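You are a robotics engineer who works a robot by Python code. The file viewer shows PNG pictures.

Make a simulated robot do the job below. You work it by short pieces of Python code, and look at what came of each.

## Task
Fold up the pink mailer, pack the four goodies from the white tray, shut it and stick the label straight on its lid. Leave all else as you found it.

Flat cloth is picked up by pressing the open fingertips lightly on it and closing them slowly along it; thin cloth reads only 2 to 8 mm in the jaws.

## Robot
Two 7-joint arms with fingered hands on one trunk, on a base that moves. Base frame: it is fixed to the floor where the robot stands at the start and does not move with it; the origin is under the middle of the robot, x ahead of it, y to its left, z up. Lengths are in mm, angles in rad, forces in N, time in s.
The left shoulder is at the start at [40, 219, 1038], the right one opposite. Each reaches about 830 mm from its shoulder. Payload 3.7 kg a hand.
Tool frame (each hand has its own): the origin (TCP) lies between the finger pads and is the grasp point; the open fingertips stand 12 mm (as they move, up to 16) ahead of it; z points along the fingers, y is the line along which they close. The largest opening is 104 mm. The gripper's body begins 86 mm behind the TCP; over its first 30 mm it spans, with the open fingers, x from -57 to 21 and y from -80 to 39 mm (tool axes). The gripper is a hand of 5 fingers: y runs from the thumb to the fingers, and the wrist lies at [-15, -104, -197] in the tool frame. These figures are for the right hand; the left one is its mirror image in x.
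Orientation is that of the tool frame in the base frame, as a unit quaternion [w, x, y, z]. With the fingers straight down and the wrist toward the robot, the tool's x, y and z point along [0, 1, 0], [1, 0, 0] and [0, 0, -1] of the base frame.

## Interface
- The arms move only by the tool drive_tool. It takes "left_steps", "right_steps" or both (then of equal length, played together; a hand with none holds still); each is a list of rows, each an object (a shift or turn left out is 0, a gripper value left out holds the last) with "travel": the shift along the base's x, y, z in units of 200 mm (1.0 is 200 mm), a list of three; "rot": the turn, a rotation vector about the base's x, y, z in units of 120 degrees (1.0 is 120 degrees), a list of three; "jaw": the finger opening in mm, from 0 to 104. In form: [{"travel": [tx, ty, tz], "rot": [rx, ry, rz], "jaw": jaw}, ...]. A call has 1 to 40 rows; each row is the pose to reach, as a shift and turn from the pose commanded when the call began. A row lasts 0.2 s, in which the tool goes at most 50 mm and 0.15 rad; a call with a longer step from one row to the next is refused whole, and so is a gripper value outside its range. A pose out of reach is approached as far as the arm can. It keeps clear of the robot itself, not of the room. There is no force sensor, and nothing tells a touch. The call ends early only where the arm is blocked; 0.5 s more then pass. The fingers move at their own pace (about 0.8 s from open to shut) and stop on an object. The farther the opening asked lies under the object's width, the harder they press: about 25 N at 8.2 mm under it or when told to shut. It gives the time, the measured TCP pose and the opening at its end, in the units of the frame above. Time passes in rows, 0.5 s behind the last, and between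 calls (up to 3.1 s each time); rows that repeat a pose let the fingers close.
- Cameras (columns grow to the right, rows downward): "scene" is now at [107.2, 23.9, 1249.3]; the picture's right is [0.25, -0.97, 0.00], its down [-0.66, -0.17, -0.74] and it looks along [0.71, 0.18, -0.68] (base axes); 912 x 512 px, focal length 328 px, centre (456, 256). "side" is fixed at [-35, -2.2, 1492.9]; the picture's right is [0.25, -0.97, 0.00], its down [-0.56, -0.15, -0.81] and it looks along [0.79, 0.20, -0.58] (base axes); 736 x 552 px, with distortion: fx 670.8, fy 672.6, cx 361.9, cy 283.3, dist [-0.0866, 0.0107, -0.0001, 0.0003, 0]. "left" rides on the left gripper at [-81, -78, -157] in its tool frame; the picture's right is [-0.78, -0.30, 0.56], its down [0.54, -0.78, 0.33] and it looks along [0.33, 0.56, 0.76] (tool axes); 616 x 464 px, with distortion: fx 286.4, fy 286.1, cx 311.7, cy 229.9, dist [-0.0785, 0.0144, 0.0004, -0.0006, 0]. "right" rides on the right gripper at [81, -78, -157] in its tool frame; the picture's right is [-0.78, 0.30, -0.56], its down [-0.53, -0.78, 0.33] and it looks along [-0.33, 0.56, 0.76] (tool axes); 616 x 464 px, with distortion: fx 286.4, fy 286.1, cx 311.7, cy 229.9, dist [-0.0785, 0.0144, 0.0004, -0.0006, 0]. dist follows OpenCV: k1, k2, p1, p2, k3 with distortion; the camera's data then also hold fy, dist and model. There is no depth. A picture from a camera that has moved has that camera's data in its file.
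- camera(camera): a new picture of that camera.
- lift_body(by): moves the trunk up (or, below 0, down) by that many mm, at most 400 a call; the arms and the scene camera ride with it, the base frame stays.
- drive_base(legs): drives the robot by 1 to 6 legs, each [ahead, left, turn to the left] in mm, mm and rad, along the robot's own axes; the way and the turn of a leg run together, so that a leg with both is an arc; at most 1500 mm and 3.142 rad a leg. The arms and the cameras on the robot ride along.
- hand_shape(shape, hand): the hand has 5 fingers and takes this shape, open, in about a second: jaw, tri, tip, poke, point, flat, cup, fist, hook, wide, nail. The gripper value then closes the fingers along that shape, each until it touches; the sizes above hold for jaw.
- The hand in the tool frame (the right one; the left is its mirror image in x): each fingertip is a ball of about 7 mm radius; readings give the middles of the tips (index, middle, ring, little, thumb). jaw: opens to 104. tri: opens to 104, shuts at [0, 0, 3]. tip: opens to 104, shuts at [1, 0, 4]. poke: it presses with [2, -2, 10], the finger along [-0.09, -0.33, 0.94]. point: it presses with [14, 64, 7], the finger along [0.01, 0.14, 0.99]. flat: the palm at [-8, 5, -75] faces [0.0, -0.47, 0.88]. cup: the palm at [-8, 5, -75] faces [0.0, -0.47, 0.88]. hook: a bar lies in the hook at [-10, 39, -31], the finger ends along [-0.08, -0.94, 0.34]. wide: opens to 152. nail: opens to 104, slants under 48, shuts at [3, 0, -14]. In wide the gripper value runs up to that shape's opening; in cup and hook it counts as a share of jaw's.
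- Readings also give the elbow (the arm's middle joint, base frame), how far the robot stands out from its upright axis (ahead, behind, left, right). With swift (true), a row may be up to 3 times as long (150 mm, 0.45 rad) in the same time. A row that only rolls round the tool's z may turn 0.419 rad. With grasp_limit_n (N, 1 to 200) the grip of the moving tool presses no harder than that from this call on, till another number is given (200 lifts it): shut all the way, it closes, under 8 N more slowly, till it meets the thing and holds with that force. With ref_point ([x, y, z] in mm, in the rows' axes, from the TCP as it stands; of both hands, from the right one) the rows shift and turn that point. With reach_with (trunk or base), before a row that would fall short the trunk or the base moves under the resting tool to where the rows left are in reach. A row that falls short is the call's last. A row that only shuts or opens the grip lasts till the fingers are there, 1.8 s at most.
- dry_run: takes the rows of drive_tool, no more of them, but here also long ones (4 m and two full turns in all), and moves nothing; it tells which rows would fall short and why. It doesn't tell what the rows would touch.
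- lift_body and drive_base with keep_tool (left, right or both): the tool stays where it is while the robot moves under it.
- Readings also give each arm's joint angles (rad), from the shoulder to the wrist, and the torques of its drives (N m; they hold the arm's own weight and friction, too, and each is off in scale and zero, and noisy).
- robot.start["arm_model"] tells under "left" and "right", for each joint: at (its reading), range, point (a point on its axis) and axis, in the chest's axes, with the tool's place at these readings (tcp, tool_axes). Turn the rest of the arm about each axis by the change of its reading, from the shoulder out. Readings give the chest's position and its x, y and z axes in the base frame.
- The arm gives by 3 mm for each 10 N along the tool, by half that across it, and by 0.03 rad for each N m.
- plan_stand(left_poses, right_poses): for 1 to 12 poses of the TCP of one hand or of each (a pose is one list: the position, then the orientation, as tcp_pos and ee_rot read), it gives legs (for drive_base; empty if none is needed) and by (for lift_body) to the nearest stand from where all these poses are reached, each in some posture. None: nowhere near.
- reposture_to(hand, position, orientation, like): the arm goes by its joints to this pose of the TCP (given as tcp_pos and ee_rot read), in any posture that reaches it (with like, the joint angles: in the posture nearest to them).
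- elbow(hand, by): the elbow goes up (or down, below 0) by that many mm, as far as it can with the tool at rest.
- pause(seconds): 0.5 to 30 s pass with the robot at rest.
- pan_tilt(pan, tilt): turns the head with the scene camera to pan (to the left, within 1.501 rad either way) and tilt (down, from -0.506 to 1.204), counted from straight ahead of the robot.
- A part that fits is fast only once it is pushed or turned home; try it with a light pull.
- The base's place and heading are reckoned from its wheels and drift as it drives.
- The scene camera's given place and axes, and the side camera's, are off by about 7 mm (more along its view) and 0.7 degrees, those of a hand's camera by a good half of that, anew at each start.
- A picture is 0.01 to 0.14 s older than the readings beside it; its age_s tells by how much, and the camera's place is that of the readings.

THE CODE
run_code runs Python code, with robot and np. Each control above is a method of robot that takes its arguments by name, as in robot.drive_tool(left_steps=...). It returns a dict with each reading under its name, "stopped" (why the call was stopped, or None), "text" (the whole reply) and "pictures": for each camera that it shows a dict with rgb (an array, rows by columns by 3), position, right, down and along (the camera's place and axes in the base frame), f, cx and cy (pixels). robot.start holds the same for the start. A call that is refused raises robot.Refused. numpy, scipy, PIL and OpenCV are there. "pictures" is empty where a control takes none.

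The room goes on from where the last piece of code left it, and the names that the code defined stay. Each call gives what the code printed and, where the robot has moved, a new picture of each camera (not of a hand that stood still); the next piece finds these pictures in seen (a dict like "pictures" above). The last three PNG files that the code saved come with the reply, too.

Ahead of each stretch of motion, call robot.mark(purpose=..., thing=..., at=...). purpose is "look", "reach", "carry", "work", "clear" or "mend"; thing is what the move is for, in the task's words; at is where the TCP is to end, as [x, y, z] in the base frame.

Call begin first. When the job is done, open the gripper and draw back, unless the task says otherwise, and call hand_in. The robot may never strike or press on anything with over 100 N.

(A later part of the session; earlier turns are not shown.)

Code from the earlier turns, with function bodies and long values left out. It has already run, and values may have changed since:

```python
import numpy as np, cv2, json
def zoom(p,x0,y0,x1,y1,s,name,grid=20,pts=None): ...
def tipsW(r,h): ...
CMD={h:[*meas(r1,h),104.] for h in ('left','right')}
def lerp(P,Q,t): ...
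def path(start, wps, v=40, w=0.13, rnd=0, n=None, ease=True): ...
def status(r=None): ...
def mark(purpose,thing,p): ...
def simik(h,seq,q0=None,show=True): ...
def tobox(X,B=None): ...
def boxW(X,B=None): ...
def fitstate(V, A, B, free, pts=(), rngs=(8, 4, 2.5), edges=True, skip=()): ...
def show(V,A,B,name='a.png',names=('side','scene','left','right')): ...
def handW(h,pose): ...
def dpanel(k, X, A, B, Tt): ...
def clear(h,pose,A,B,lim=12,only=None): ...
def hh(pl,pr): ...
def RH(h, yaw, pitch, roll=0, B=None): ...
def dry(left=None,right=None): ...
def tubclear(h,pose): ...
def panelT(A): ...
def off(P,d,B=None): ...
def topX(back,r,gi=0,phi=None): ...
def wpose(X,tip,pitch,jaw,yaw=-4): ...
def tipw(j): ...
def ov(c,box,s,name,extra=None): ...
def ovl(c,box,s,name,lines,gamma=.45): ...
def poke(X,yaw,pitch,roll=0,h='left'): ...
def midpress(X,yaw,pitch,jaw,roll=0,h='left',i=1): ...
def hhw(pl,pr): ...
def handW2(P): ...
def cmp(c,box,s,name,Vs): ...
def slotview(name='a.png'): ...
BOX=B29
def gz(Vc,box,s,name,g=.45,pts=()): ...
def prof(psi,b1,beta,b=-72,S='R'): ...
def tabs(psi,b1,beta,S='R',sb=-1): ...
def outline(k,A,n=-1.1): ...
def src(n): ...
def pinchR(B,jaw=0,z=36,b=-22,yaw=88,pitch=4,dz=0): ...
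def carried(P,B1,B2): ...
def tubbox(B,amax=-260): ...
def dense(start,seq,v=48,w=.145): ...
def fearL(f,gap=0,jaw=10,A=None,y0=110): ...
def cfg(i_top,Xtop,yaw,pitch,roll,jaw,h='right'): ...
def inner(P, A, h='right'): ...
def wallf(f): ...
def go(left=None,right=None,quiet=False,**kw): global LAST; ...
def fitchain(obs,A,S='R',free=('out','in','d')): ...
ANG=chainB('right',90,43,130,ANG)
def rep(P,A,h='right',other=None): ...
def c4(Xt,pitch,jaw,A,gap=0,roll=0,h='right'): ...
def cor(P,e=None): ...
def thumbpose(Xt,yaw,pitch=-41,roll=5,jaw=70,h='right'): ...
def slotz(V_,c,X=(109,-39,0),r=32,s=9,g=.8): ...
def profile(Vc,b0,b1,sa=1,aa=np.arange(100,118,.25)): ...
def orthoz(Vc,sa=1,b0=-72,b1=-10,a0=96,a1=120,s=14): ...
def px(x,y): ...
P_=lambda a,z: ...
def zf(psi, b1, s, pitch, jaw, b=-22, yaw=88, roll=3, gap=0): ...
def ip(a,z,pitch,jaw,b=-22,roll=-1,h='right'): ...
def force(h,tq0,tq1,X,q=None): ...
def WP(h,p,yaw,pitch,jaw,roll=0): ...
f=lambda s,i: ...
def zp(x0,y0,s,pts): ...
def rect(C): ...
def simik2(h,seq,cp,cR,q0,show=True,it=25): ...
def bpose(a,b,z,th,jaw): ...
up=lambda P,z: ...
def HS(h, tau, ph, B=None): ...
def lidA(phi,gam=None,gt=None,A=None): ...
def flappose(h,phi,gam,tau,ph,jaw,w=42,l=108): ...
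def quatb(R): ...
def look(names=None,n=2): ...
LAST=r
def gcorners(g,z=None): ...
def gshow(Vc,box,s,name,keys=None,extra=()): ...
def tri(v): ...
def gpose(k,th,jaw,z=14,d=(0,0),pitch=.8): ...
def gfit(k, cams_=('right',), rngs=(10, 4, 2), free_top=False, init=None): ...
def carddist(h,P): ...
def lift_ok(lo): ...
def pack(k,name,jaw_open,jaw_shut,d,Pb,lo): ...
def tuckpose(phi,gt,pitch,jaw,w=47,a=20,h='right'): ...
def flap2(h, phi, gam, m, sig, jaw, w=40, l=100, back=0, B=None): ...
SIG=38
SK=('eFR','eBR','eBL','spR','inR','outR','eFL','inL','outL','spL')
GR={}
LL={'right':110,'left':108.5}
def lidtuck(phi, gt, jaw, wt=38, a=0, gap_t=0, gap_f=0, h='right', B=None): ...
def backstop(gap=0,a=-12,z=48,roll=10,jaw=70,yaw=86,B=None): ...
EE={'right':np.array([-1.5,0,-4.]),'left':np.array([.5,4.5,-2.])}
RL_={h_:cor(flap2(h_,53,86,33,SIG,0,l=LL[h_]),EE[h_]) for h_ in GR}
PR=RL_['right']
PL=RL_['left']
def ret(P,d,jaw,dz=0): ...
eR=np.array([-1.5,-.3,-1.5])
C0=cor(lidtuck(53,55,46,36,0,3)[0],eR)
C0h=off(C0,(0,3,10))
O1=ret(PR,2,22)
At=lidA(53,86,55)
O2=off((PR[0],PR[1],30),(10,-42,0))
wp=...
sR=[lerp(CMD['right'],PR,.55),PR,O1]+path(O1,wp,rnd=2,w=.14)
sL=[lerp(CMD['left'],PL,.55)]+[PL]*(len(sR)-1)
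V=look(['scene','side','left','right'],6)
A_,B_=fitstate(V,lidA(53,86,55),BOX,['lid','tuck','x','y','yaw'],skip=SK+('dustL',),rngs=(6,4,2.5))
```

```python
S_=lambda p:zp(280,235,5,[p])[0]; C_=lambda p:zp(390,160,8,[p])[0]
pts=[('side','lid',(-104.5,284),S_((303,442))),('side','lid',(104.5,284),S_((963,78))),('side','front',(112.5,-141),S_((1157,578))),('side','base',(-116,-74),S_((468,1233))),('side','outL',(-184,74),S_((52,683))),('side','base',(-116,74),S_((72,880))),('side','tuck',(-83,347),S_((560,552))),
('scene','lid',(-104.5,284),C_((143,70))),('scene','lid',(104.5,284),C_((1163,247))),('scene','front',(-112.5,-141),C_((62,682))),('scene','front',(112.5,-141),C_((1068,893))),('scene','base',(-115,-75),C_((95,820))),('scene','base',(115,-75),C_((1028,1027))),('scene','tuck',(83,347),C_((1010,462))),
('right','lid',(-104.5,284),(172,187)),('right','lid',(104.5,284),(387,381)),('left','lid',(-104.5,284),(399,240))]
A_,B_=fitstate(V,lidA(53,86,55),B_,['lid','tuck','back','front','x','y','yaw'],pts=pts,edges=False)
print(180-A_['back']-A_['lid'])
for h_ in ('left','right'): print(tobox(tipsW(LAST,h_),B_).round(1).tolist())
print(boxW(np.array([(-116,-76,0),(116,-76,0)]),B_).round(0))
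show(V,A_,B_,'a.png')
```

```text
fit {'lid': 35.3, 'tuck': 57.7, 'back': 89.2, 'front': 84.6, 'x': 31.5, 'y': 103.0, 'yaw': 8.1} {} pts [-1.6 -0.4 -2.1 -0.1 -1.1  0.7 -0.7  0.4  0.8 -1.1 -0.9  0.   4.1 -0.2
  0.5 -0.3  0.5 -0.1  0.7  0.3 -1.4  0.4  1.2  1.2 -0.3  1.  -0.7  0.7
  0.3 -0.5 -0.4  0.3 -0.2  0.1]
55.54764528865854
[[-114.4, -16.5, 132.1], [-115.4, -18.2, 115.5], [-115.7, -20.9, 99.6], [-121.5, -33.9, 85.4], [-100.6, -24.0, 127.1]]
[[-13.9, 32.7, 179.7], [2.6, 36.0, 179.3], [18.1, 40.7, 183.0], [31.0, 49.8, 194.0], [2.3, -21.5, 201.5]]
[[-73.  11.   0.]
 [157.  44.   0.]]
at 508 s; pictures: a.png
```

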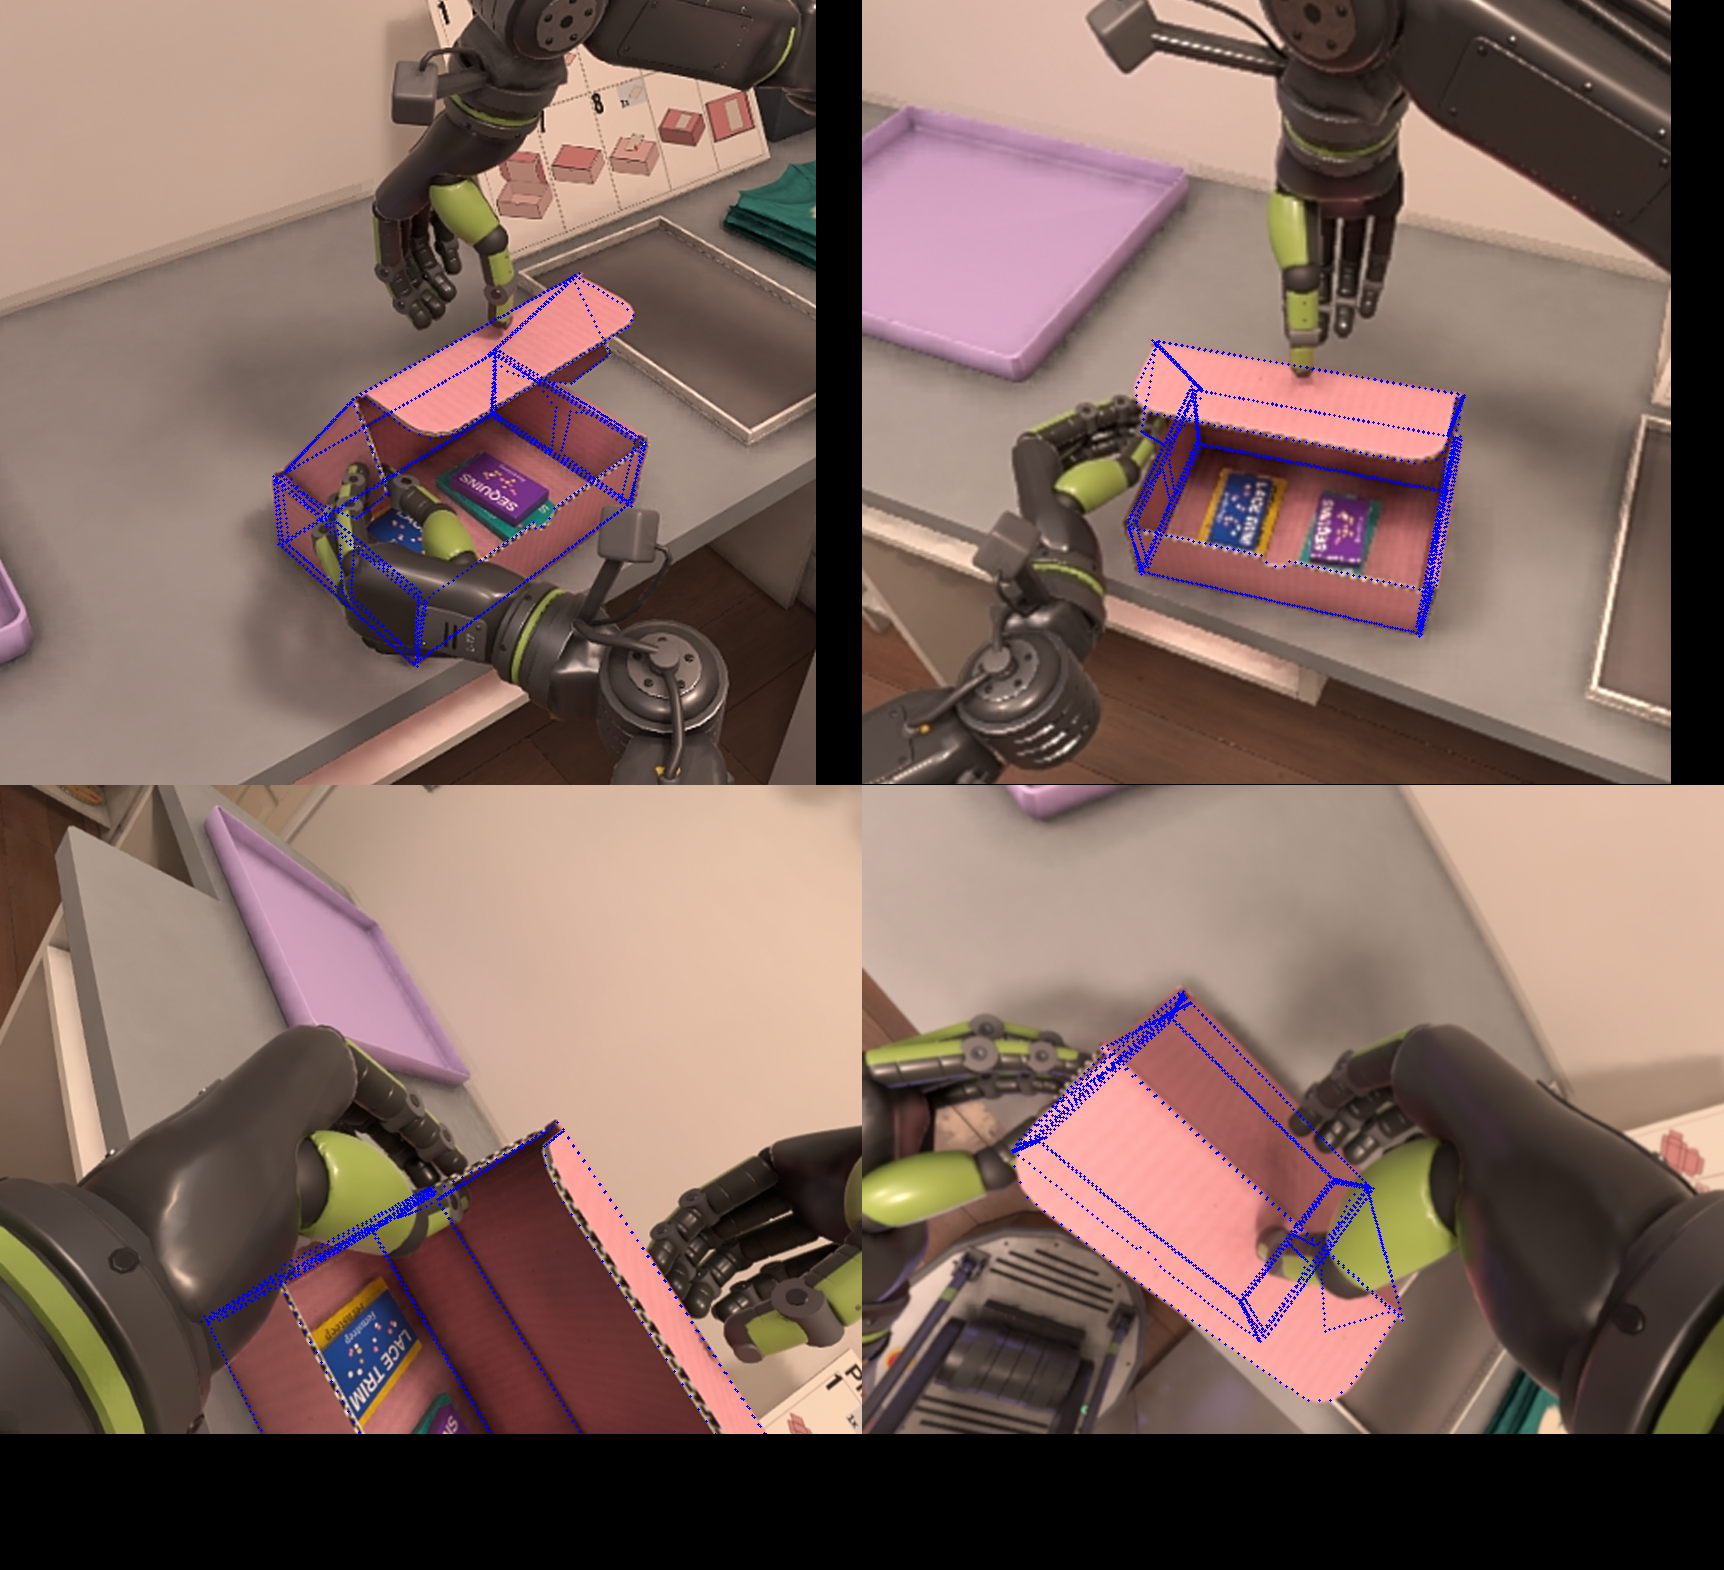

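```python
ANG.update(A_); ANG.update(back=88); ANG.update(lidA(55.5,86,57)); BOX[:]=B_
PL=CMD['left']
for roll,yaw,a in ((12,86,-12),(18,86,-12),(18,86,10),(24,86,0)):
    BS=backstop(roll=roll,yaw=yaw,a=a); C,Rr,Ct=handW('left',BS); Tt=panelT(lidA(35,88,55)); d=np.minimum(dpanel('back',C,None,BOX,Tt),dpanel('lid',C,None,BOX,Tt))-Rr
    print(roll,yaw,tobox(BS[0]).round(0),'thumb',d[Ct[:,1]<0].min().round(1),'fingers',d[Ct[:,1]>0].min().round(1),clear('left',BS,lidA(35,88,55),BOX,10),[round(hh(BS,lidtuck(*s)[0])) for s in [(35,55,46,36),(33,100,46,38),(20,97,46,34)]])
    O1=ret(PL,2,22); O2=off((PL[0],PL[1],30),(-12,-42,0)); M1=(boxW((-185,-40,135)).ravel(),RH('left',15,30,-25),40); M2=(boxW((-175,70,120)).ravel(),RH('left',35,8,0),55)
    seq=[O1]+path(O1,[O2,M1,M2,off(BS,(-50,22,45)),BS],rnd=2,w=.14)
    o=simik('left',seq); dry(left=seq)
```

```text
12 86 [-12.  95.  48.] thumb 0.5 fingers 0.0 {'back': (0.0, (-7, 49, -23)), 'lid': (0.0, (-7, 49, -23))} [48, 46, 53]
left max err 0.0 0.000 min margin 0.16 at row 15 [ 1.96  0.65 -2.41  1.49 -0.09  0.28  2.03] end [ 1.46  0.09 -1.74  0.72 -0.9   0.97  1.71]
25 rows: every row is in reach
18 86 [-12.  98.  48.] thumb 0.5 fingers 0.0 {'back': (0.1, (-8, 49, -28)), 'lid': (0.0, (-8, 49, -28))} [42, 42, 46]
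left max err 0.0 0.000 min margin 0.15 at row 16 [ 1.95  0.6  -2.41  1.44 -0.14  0.31  2.05] end [ 1.47  0.16 -1.77  0.89 -0.95  0.82  1.74]
26 rows: every row is in reach
18 86 [10. 98. 48.] thumb 0.5 fingers 0.0 {'back': (0.1, (-8, 49, -28)), 'lid': (0.0, (-8, 49, -28))} [33, 24, 25]
left max err 0.0 0.000 min margin 0.15 at row 16 [ 1.96  0.59 -2.41  1.44 -0.14  0.31  2.05] end [ 1.48  0.12 -1.78  0.88 -0.96  0.8   1.77]
26 rows: every row is in reach
24 86 [  0. 124.  48.] thumb -0.2 fingers 20.0 {'lid': (-0.2, (-85, -85, -170)), 'tuck': (-0.2, (-85, -85, -170))} [39, 35, 34]
left max err 0.0 0.000 min margin 0.16 at row 16 [ 1.95  0.58 -2.41  1.42 -0.15  0.32  2.06] end [ 1.45  0.11 -1.76  0.81 -0.97  0.75  1.67]
26 rows: every row is in reach
at 508 s; pictures: scene, side
```

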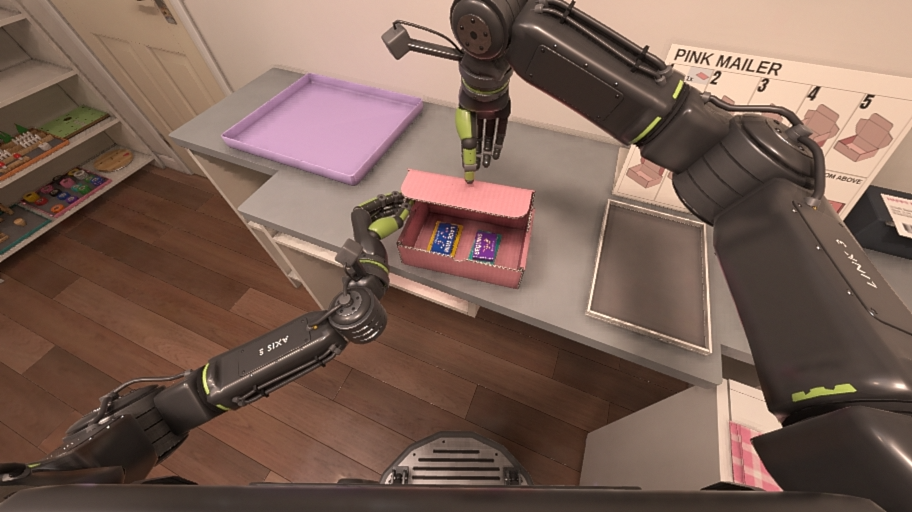

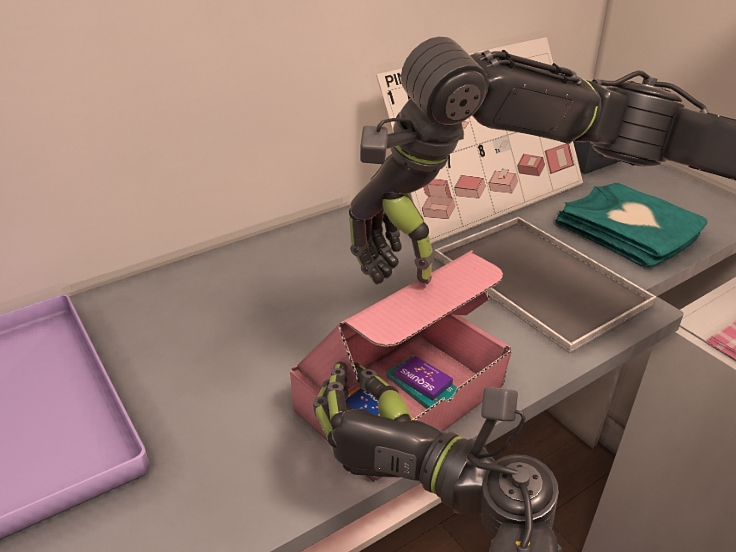

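```python
eR=np.array([-2.,0,-1.])
PR=CMD['right']; PL=CMD['left']
cg=lambda *s:cor(lidtuck(*s)[0],eR)
C0=cg(55.5,57,46,34,0,0)
s0=path(PR,[(*off(C0,(0,2,9)),18),(*C0,8)],rnd=1); print([clear('right',p,ANG,BOX,6) for p in s0])
BS=backstop(roll=14,yaw=86,a=-10); BSh=off(BS,(-12,16,22))
O1=ret(PL,1,22); O2=off((PL[0],PL[1],28),(-5,-44,0)); M1=(boxW((-180,-45,138)).ravel(),RH('left',12,32,-25),40); M2=(boxW((-175,70,120)).ravel(),RH('left',35,8,0),55)
sL=[O1]+path(O1,[(*O2,20),(*M1,40),(*M2,42),(*off(BS,(-70,24,45)),42),(*BSh,30)],rnd=2,w=.145)
dn=path(C0,[cg(45,59,46,34,0,0),cg(35,61,46,34,0,0)],n=7)
sR=[C0]*6+dn; sR+=[sR[-1]]*(len(sL)-len(sR))
ph=[55.5]*6+list(np.linspace(54,35,7))+[35]*(len(sL)-13)
print(len(sL),[(tobox(p[0]).round(0).tolist(),clear('left',p,lidA(f,86,58),BOX,9),round(hh(p,q)),tubclear('left',p)) for p,q,f in zip(sL,sR,ph)])
dry(left=[PL]*len(s0)+sL,right=s0+sR)
```

```text
[{}, {}, {'lid': (3.2, (6, 31, 4)), 'tuck': (3.1, (0, -31, 3))}, {'lid': (0.5, (6, 31, 4)), 'tuck': (-0.4, (0, -31, 3))}]
26 [([-110.0, -18.0, 127.0], {'dustL': (8.1, (0, -19, 3))}, 87, 176), ([-111.0, -28.0, 127.0], {'dustL': (7.7, (0, -19, 3))}, 92, 182), ([-115.0, -46.0, 127.0], {}, 99, 193), ([-122.0, -54.0, 128.0], {}, 108, 192), ([-128.0, -55.0, 129.0], {}, 115, 187), ([-135.0, -55.0, 130.0], {}, 122, 182), ([-141.0, -55.0, 131.0], {}, 127, 177), ([-147.0, -53.0, 132.0], {}, 130, 171), ([-153.0, -52.0, 134.0], {}, 135, 164), ([-159.0, -48.0, 134.0], {}, 138, 159), ([-164.0, -44.0, 135.0], {}, 130, 153), ([-169.0, -38.0, 135.0], {}, 110, 147), ([-173.0, -29.0, 134.0], {}, 96, 140), ([-176.0, -17.0, 133.0], {}, 88, 133), ([-178.0, -2.0, 131.0], {}, 77, 125), ([-177.0, 24.0, 127.0], {}, 64, 117), ([-171.0, 46.0, 123.0], {}, 61, 120), ([-162.0, 65.0, 118.0], {}, 64, 123), ([-150.0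, 79.0, 114.0], {}, 70, 121), ([-137.0, 90.0, 109.0], {}, 77, 123), ([-123.0, 97.0, 105.0], {}, 85, 129), ([-107.0, 105.0, 100.0], {}, 92, 138), ([-87.0, 112.0, 94.0], {}, 82, 151), ([-62.0, 116.0, 86.0], {}, 73, 170), ([-35.0, 114.0, 75.0], {}, 62, 194), ([-22.0, 112.0, 70.0], {}, 53, 206)]
30 rows: every row is in reach
at 508 s; pictures: scene, side
```

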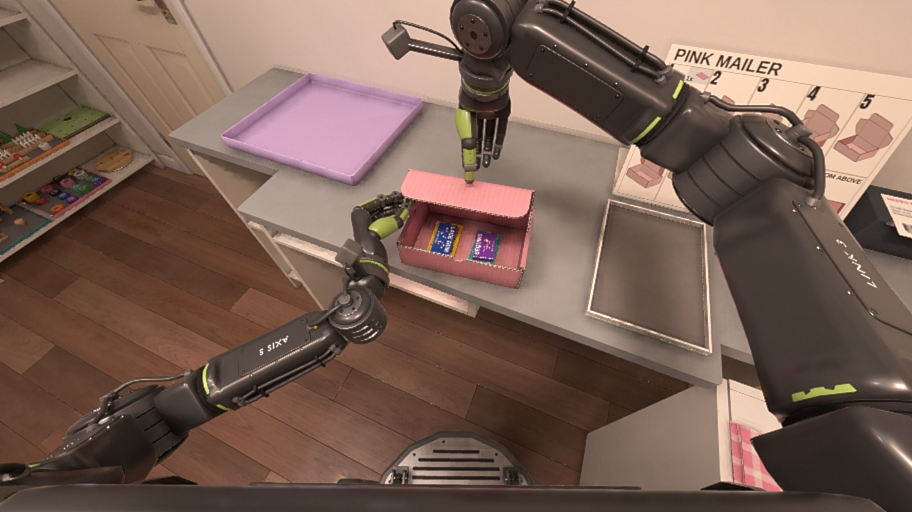

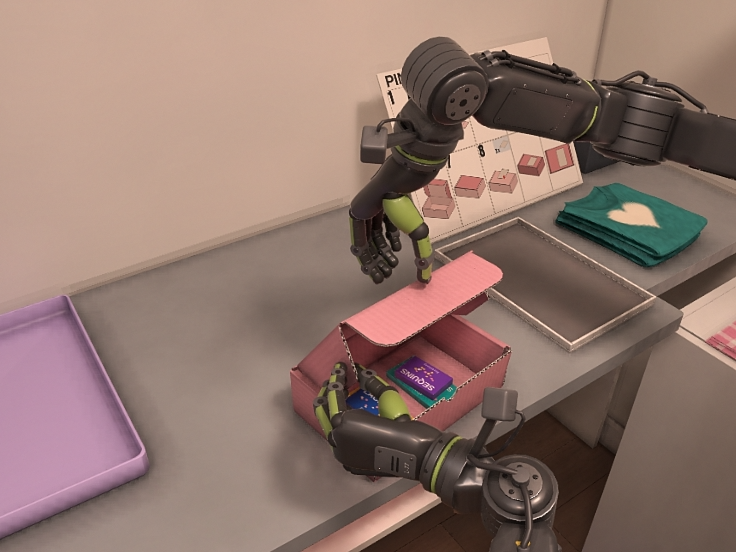

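```python
V=look(['scene','side','left','right'],1)
import inspect
print(BOX,ANG)
print(len(s0),len(sL),len(sR))
```

```text
[array([ 31.45159979, 102.95487393,   0.        ]), 8.110895942473054, 0.0] {'back': 88, 'lid': 36.5, 'front': 84.63837140584262, 'eBR': 91, 'eFR': 91, 'eBL': 90, 'outR': 90, 'inR': 180, 'dR': 0, 'eFL': 90, 'dL': 0.0, 'outL': 90, 'inL': 180, 'tuck': 57, 'dustR': 86, 'dustL': 86}
4 26 26
at 508 s; pictures: none, as the robot has not moved
```

```python
show(V,ANG,BOX,'a.png')
for P in (s0[0],s0[-1],sR[-1],sL[-1]): print(np.round(P[0],1),P[2])
print(CMD['left'][0],CMD['right'][0])
status()
```

```text
[ 26.  106.2 192.6] 46.0
[ 30.9  92.7 183.6] 46.0
[ 36.   57.3 144.2] 46
[ -6.1 210.6  70. ] 70.0
[-74.81180044  70.46229735 127.07231769] [ 24.14088335 111.02528978 192.64664072]
left p [-76.5  65.1 127.3] err [-1.7 -5.4  0.2] rot err [-0.4 -0.3  0.3] gap 1.2 q [ 0.39  0.61 -1.    2.06 -0.81 -1.06  2.93]
   tips [[-4.9, 4.4, 4.1], [11.8, 4.4, 2.9], [27.7, 3.2, 1.0], [42.5, 2.8, -12.6], [-0.1, -11.3, 3.3]] tq [7.18, 2.43, 3.21, 3.73, -0.61, 0.14, -0.07]
right p [ 27.2 110.3 193.7] err [ 3.  -0.7  1.1] rot err [ 0.1  0.1 -0. ] gap 44.7 q [ 1.5   0.25 -1.21  1.42  1.17 -1.77  1.12]
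   tips [[5.6, 29.7, 4.0], [-11.2, 29.8, 4.3], [-27.3, 30.0, 0.3], [-41.7, 32.2, -12.2], [0.3, -30.7, 3.0]] tq [19.57, 0.05, 3.37, 1.03, -0.52, 0.46, 0.02]
t 507.6 stopped None chest [390.5, -365.0, 1203.2]
at 508 s; pictures: a.png
```

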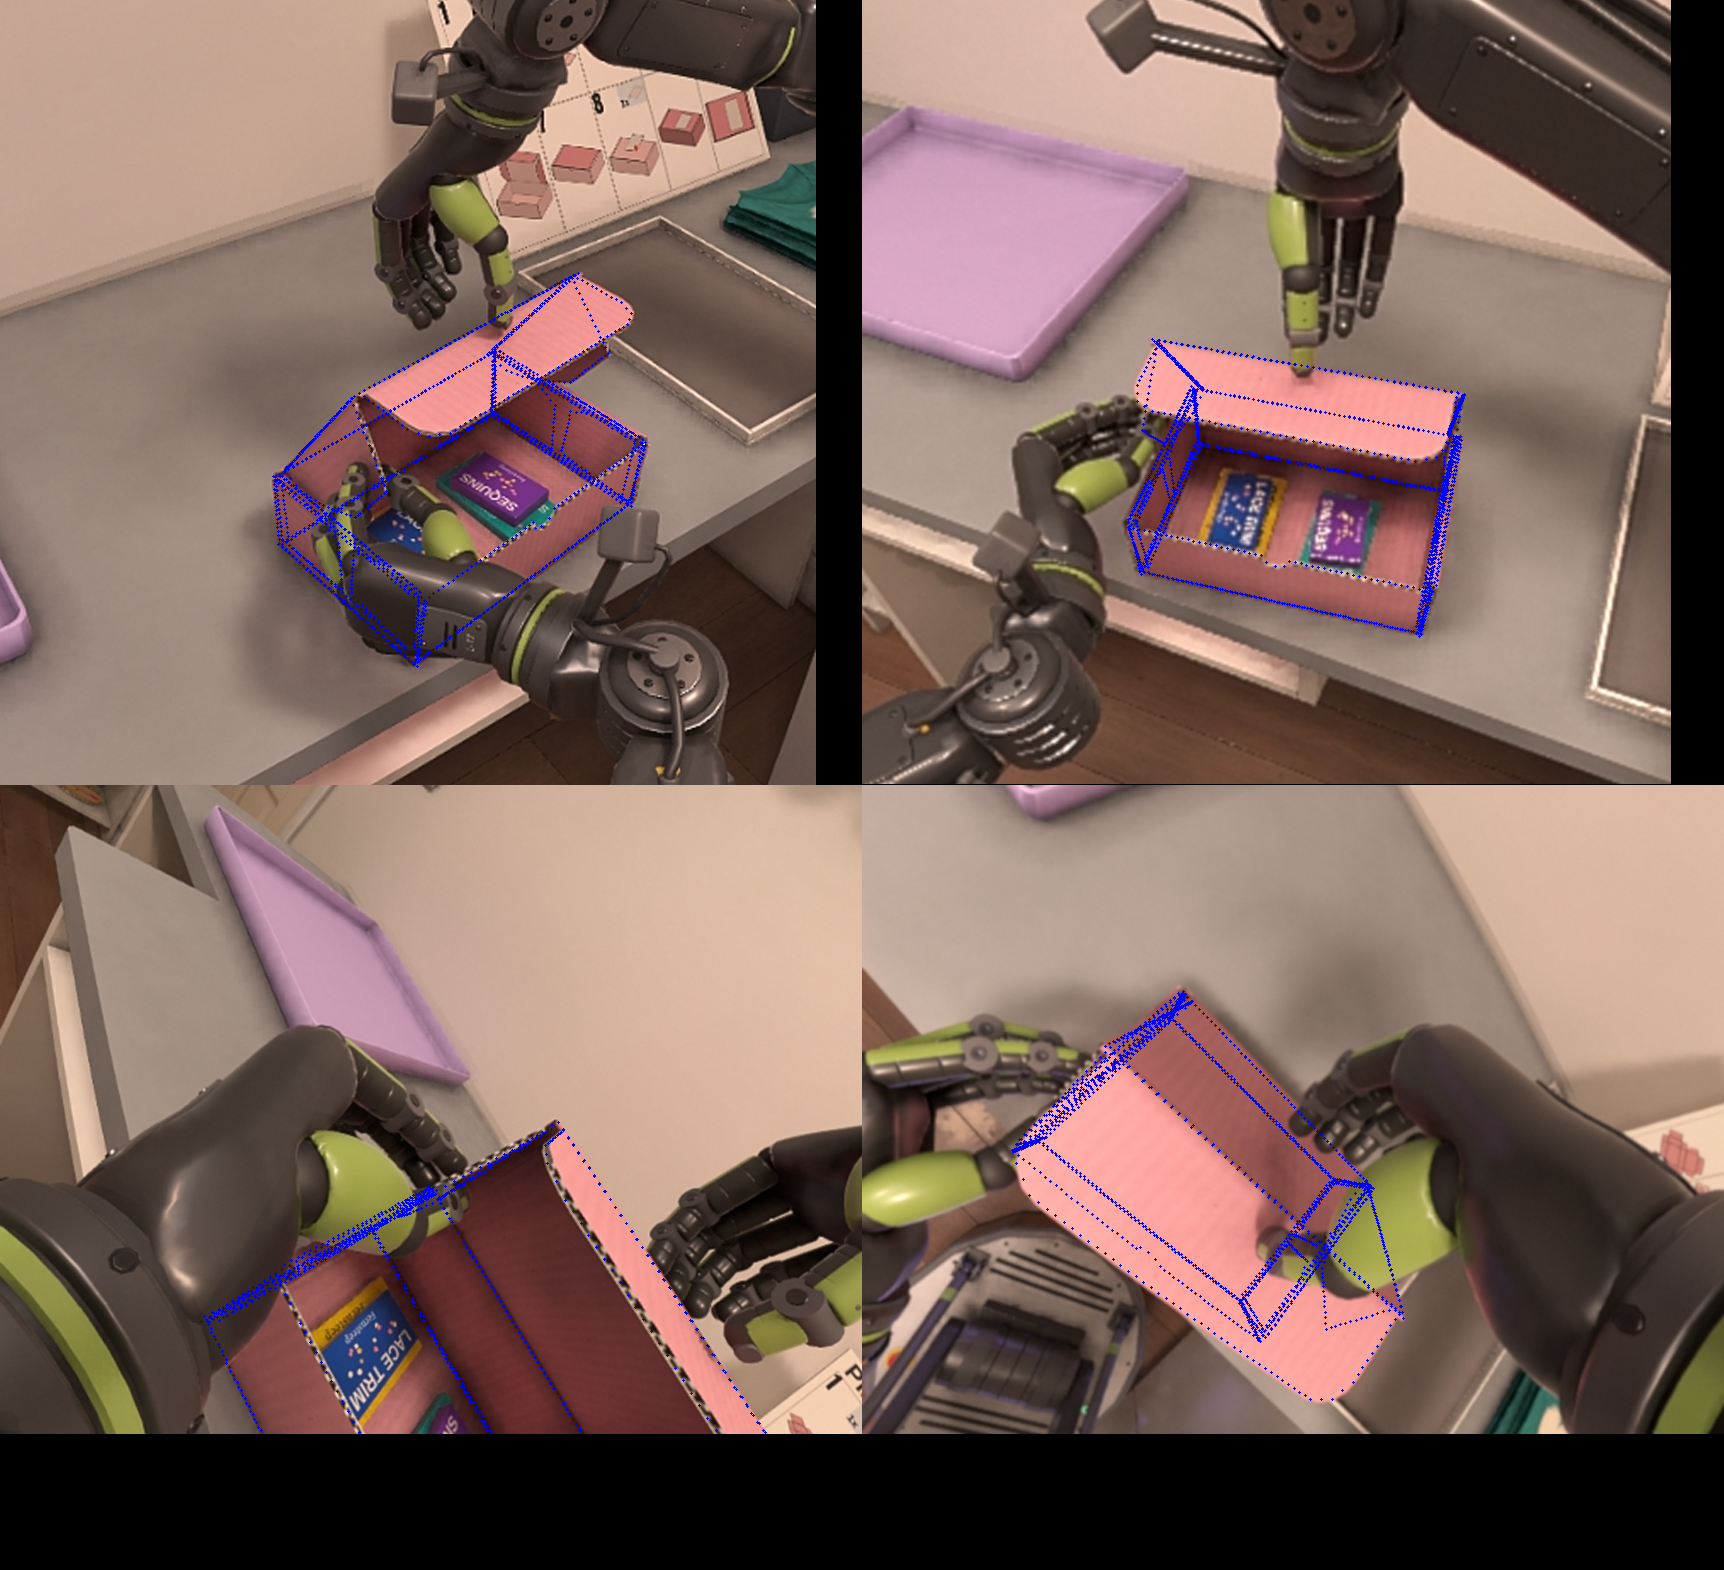

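```python
mark('reach','lid of the pink mailer',s0[-1][0])
go(right=s0,grasp_limit_n=200,quiet=True)
mark('work','shut the lid of the pink mailer',sR[-1][0])
go(left=sL,right=sR)
V=look(['scene','side','left','right'],1)
A1=lidA(35,88,57)
A1,B1=fitstate(V,A1,BOX,['x','y','yaw','lid','tuck'],skip=SK)
show(V,A1,B1,'a.png')
```

```text
left p [ -7.1 205.   68.4] err [-1.  -5.6 -1.6] rot err [0.1 0.1 0.3] gap 69.0 q [ 1.63  0.05 -2.14  0.72 -0.42  0.88  1.55]
   tips [[-6.1, 41.3, 3.1], [11.1, 41.5, 4.0], [27.6, 41.9, -0.1], [42.9, 44.7, -12.9], [0.4, -43.5, 2.5]] tq [18.47, 0.16, 4.18, -3.14, 0.55, -0.37, 0.02]
right p [ 38.8  58.5 146.3] err [2.9 1.2 2.1] rot err [-0.1  0.2  0.3] gap 45.7 q [ 1.47  0.3  -1.46  1.92  0.85 -1.83  1.73]
   tips [[5.9, 30.3, 3.8], [-10.6, 29.9, 2.7], [-27.3, 30.0, 0.3], [-41.7, 32.2, -12.2], [0.3, -30.7, 3.0]] tq [16.3, 0.19, 3.31, 0.21, -0.96, 0.13, 0.01]
t 514.4 stopped None chest [391.3, -364.6, 1204.9]
fit {'x': 28.5, 'y': 98.3, 'yaw': 8.5, 'lid': 55.9, 'tuck': 69.1} {'front': 18, 'dustL': 18, 'tuck': 41} pts
at 514 s; pictures: scene, right, left, side, a.png
```

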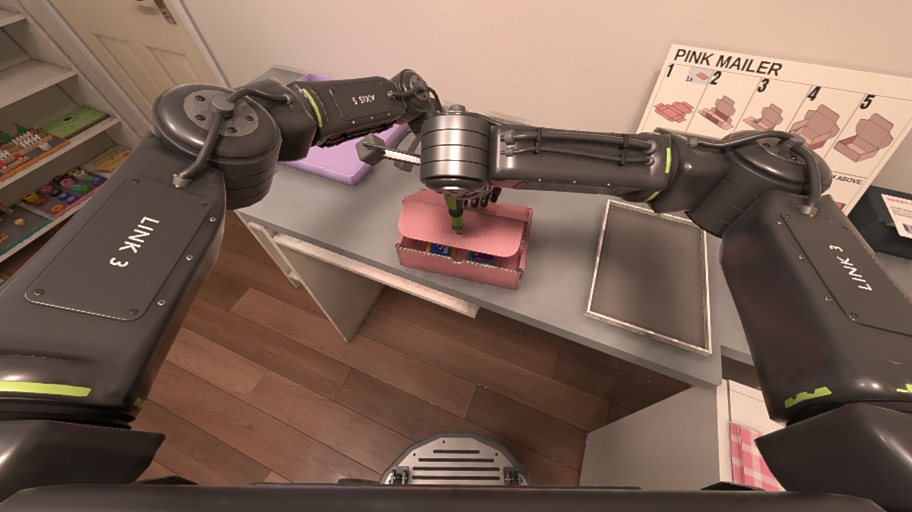

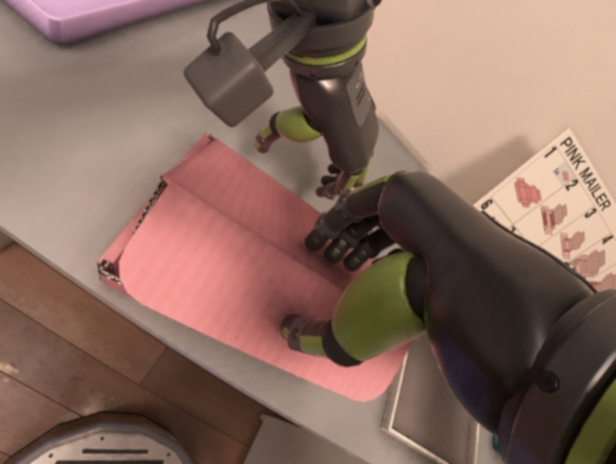

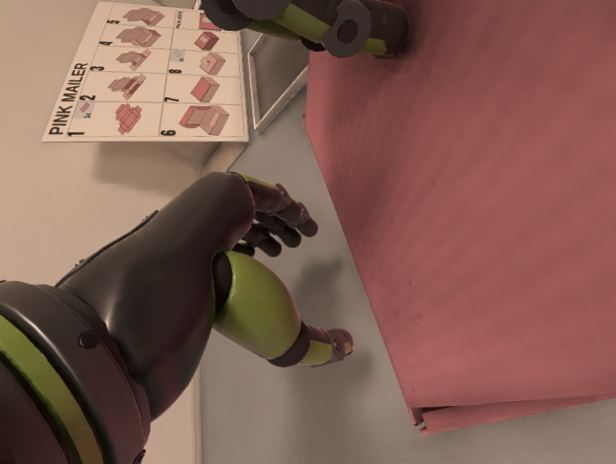

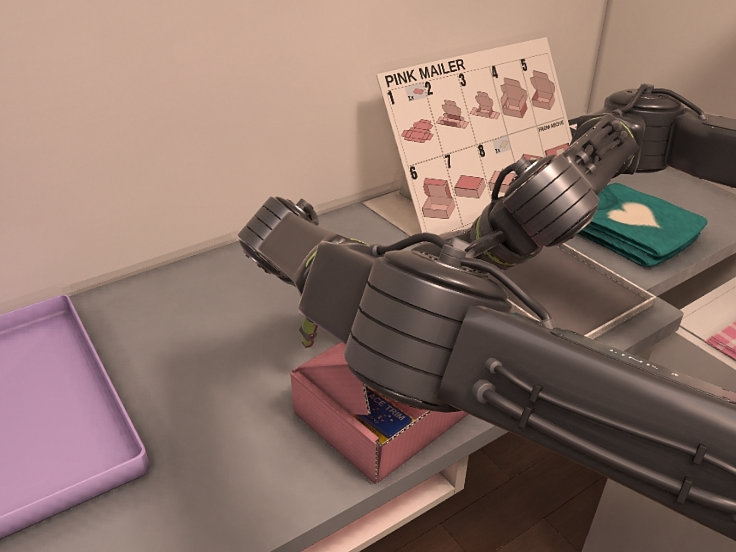

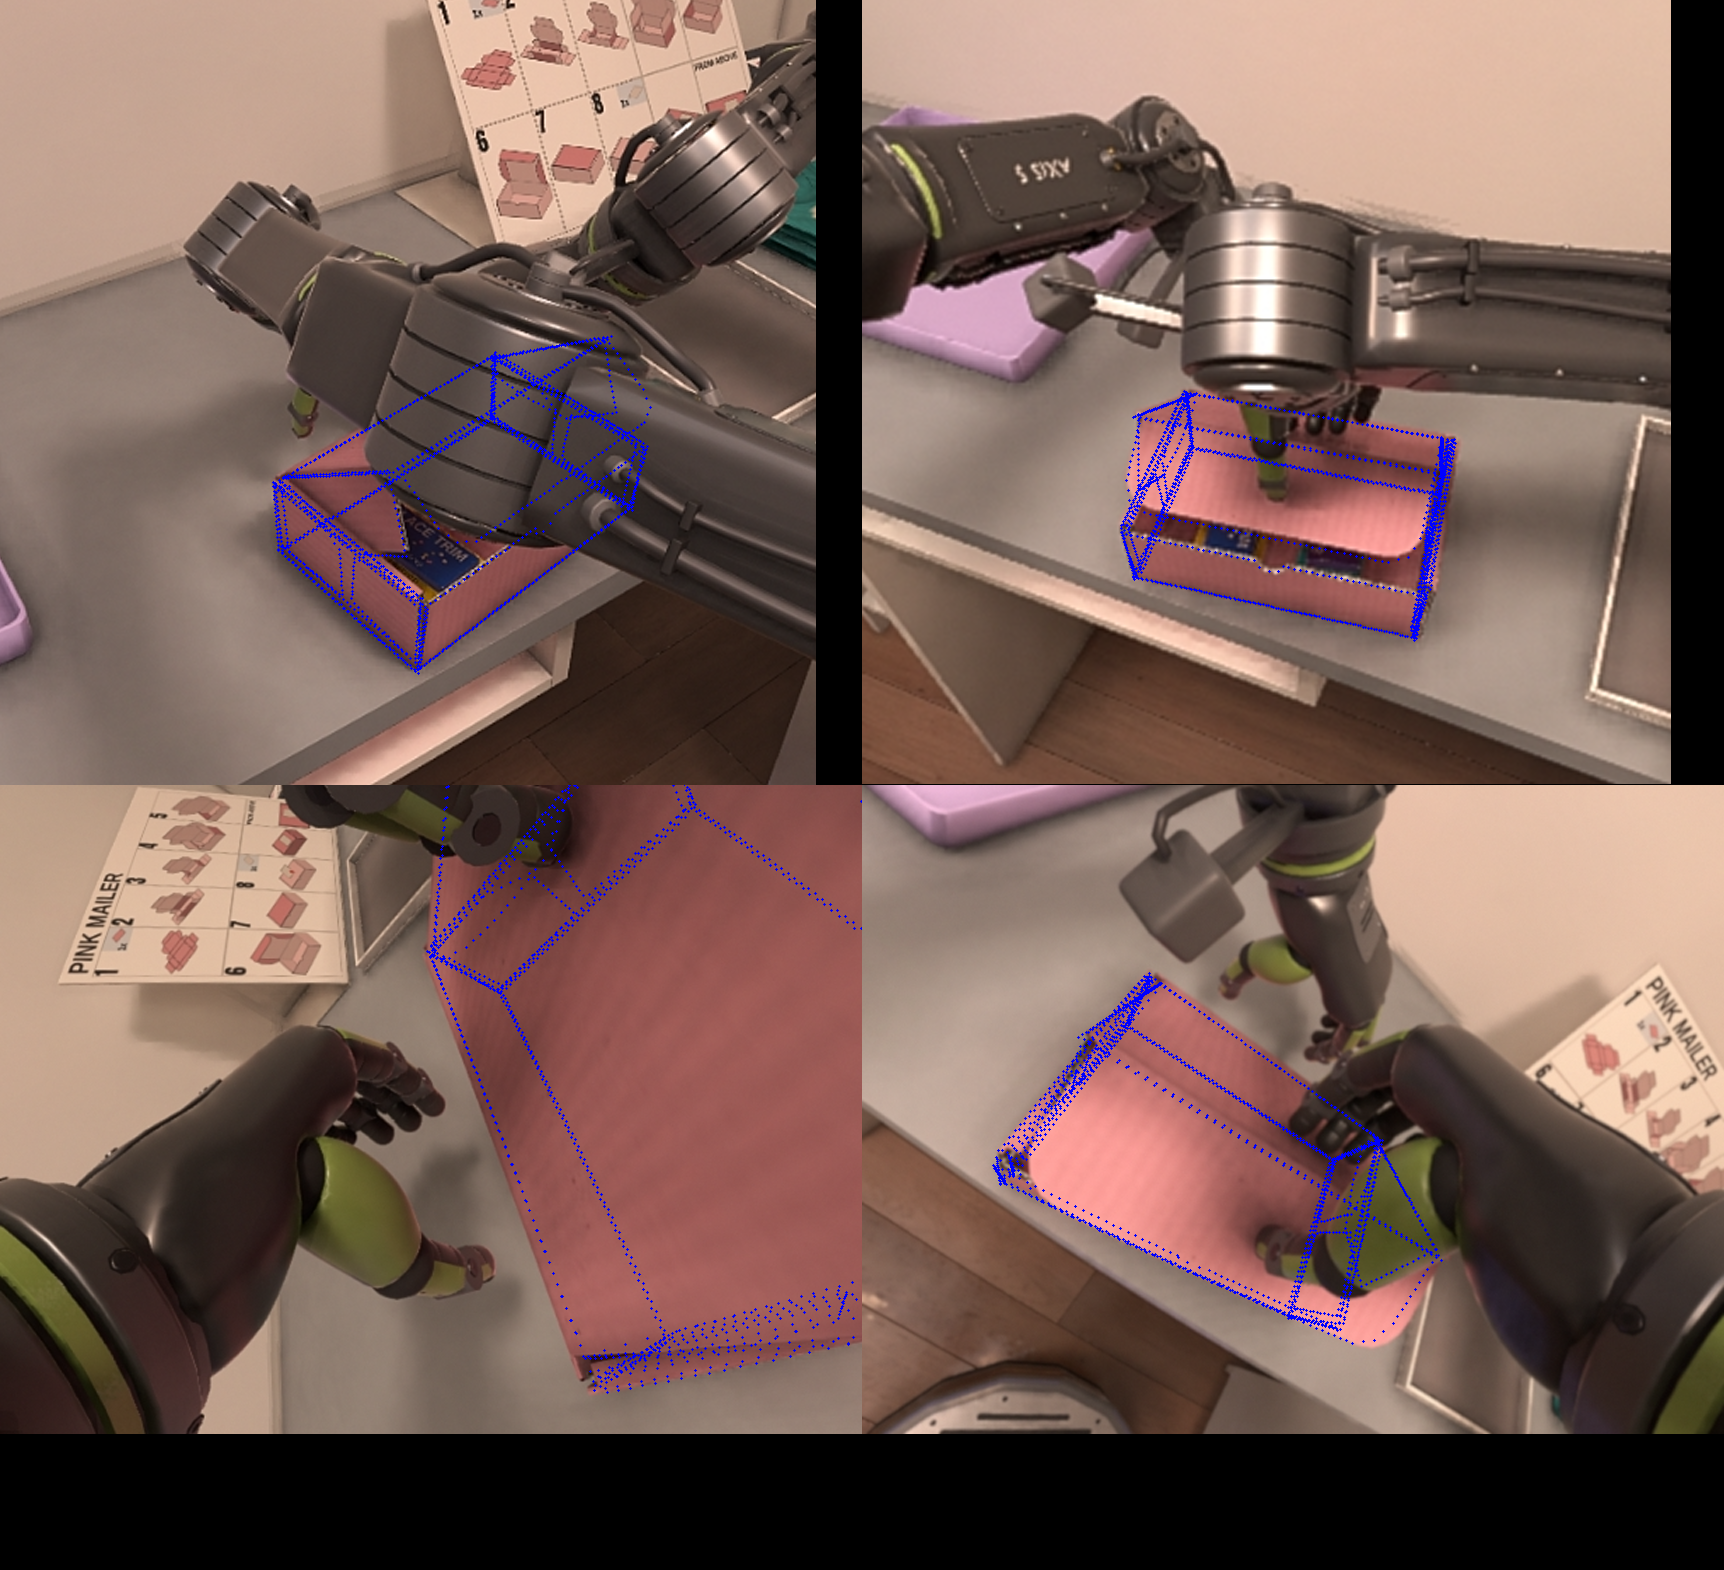

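```python
A1=lidA(35,88,57); print(A1)
show(V,A1,BOX,'a.png')
zoom(V['scene'],380,170,560,310,6,'b.png',True)
zoom(V['right'],80,110,440,420,3,'c.png',True)
```

```text
{'back': 88, 'lid': 57, 'front': 84.63837140584262, 'eBR': 91, 'eFR': 91, 'eBL': 90, 'outR': 90, 'inR': 180, 'dR': 0, 'eFL': 90, 'dL': 0.0, 'outL': 90, 'inL': 180, 'tuck': 57, 'dustR': 88, 'dustL': 88}
at 514 s; pictures: a.png, b.png, c.png
```

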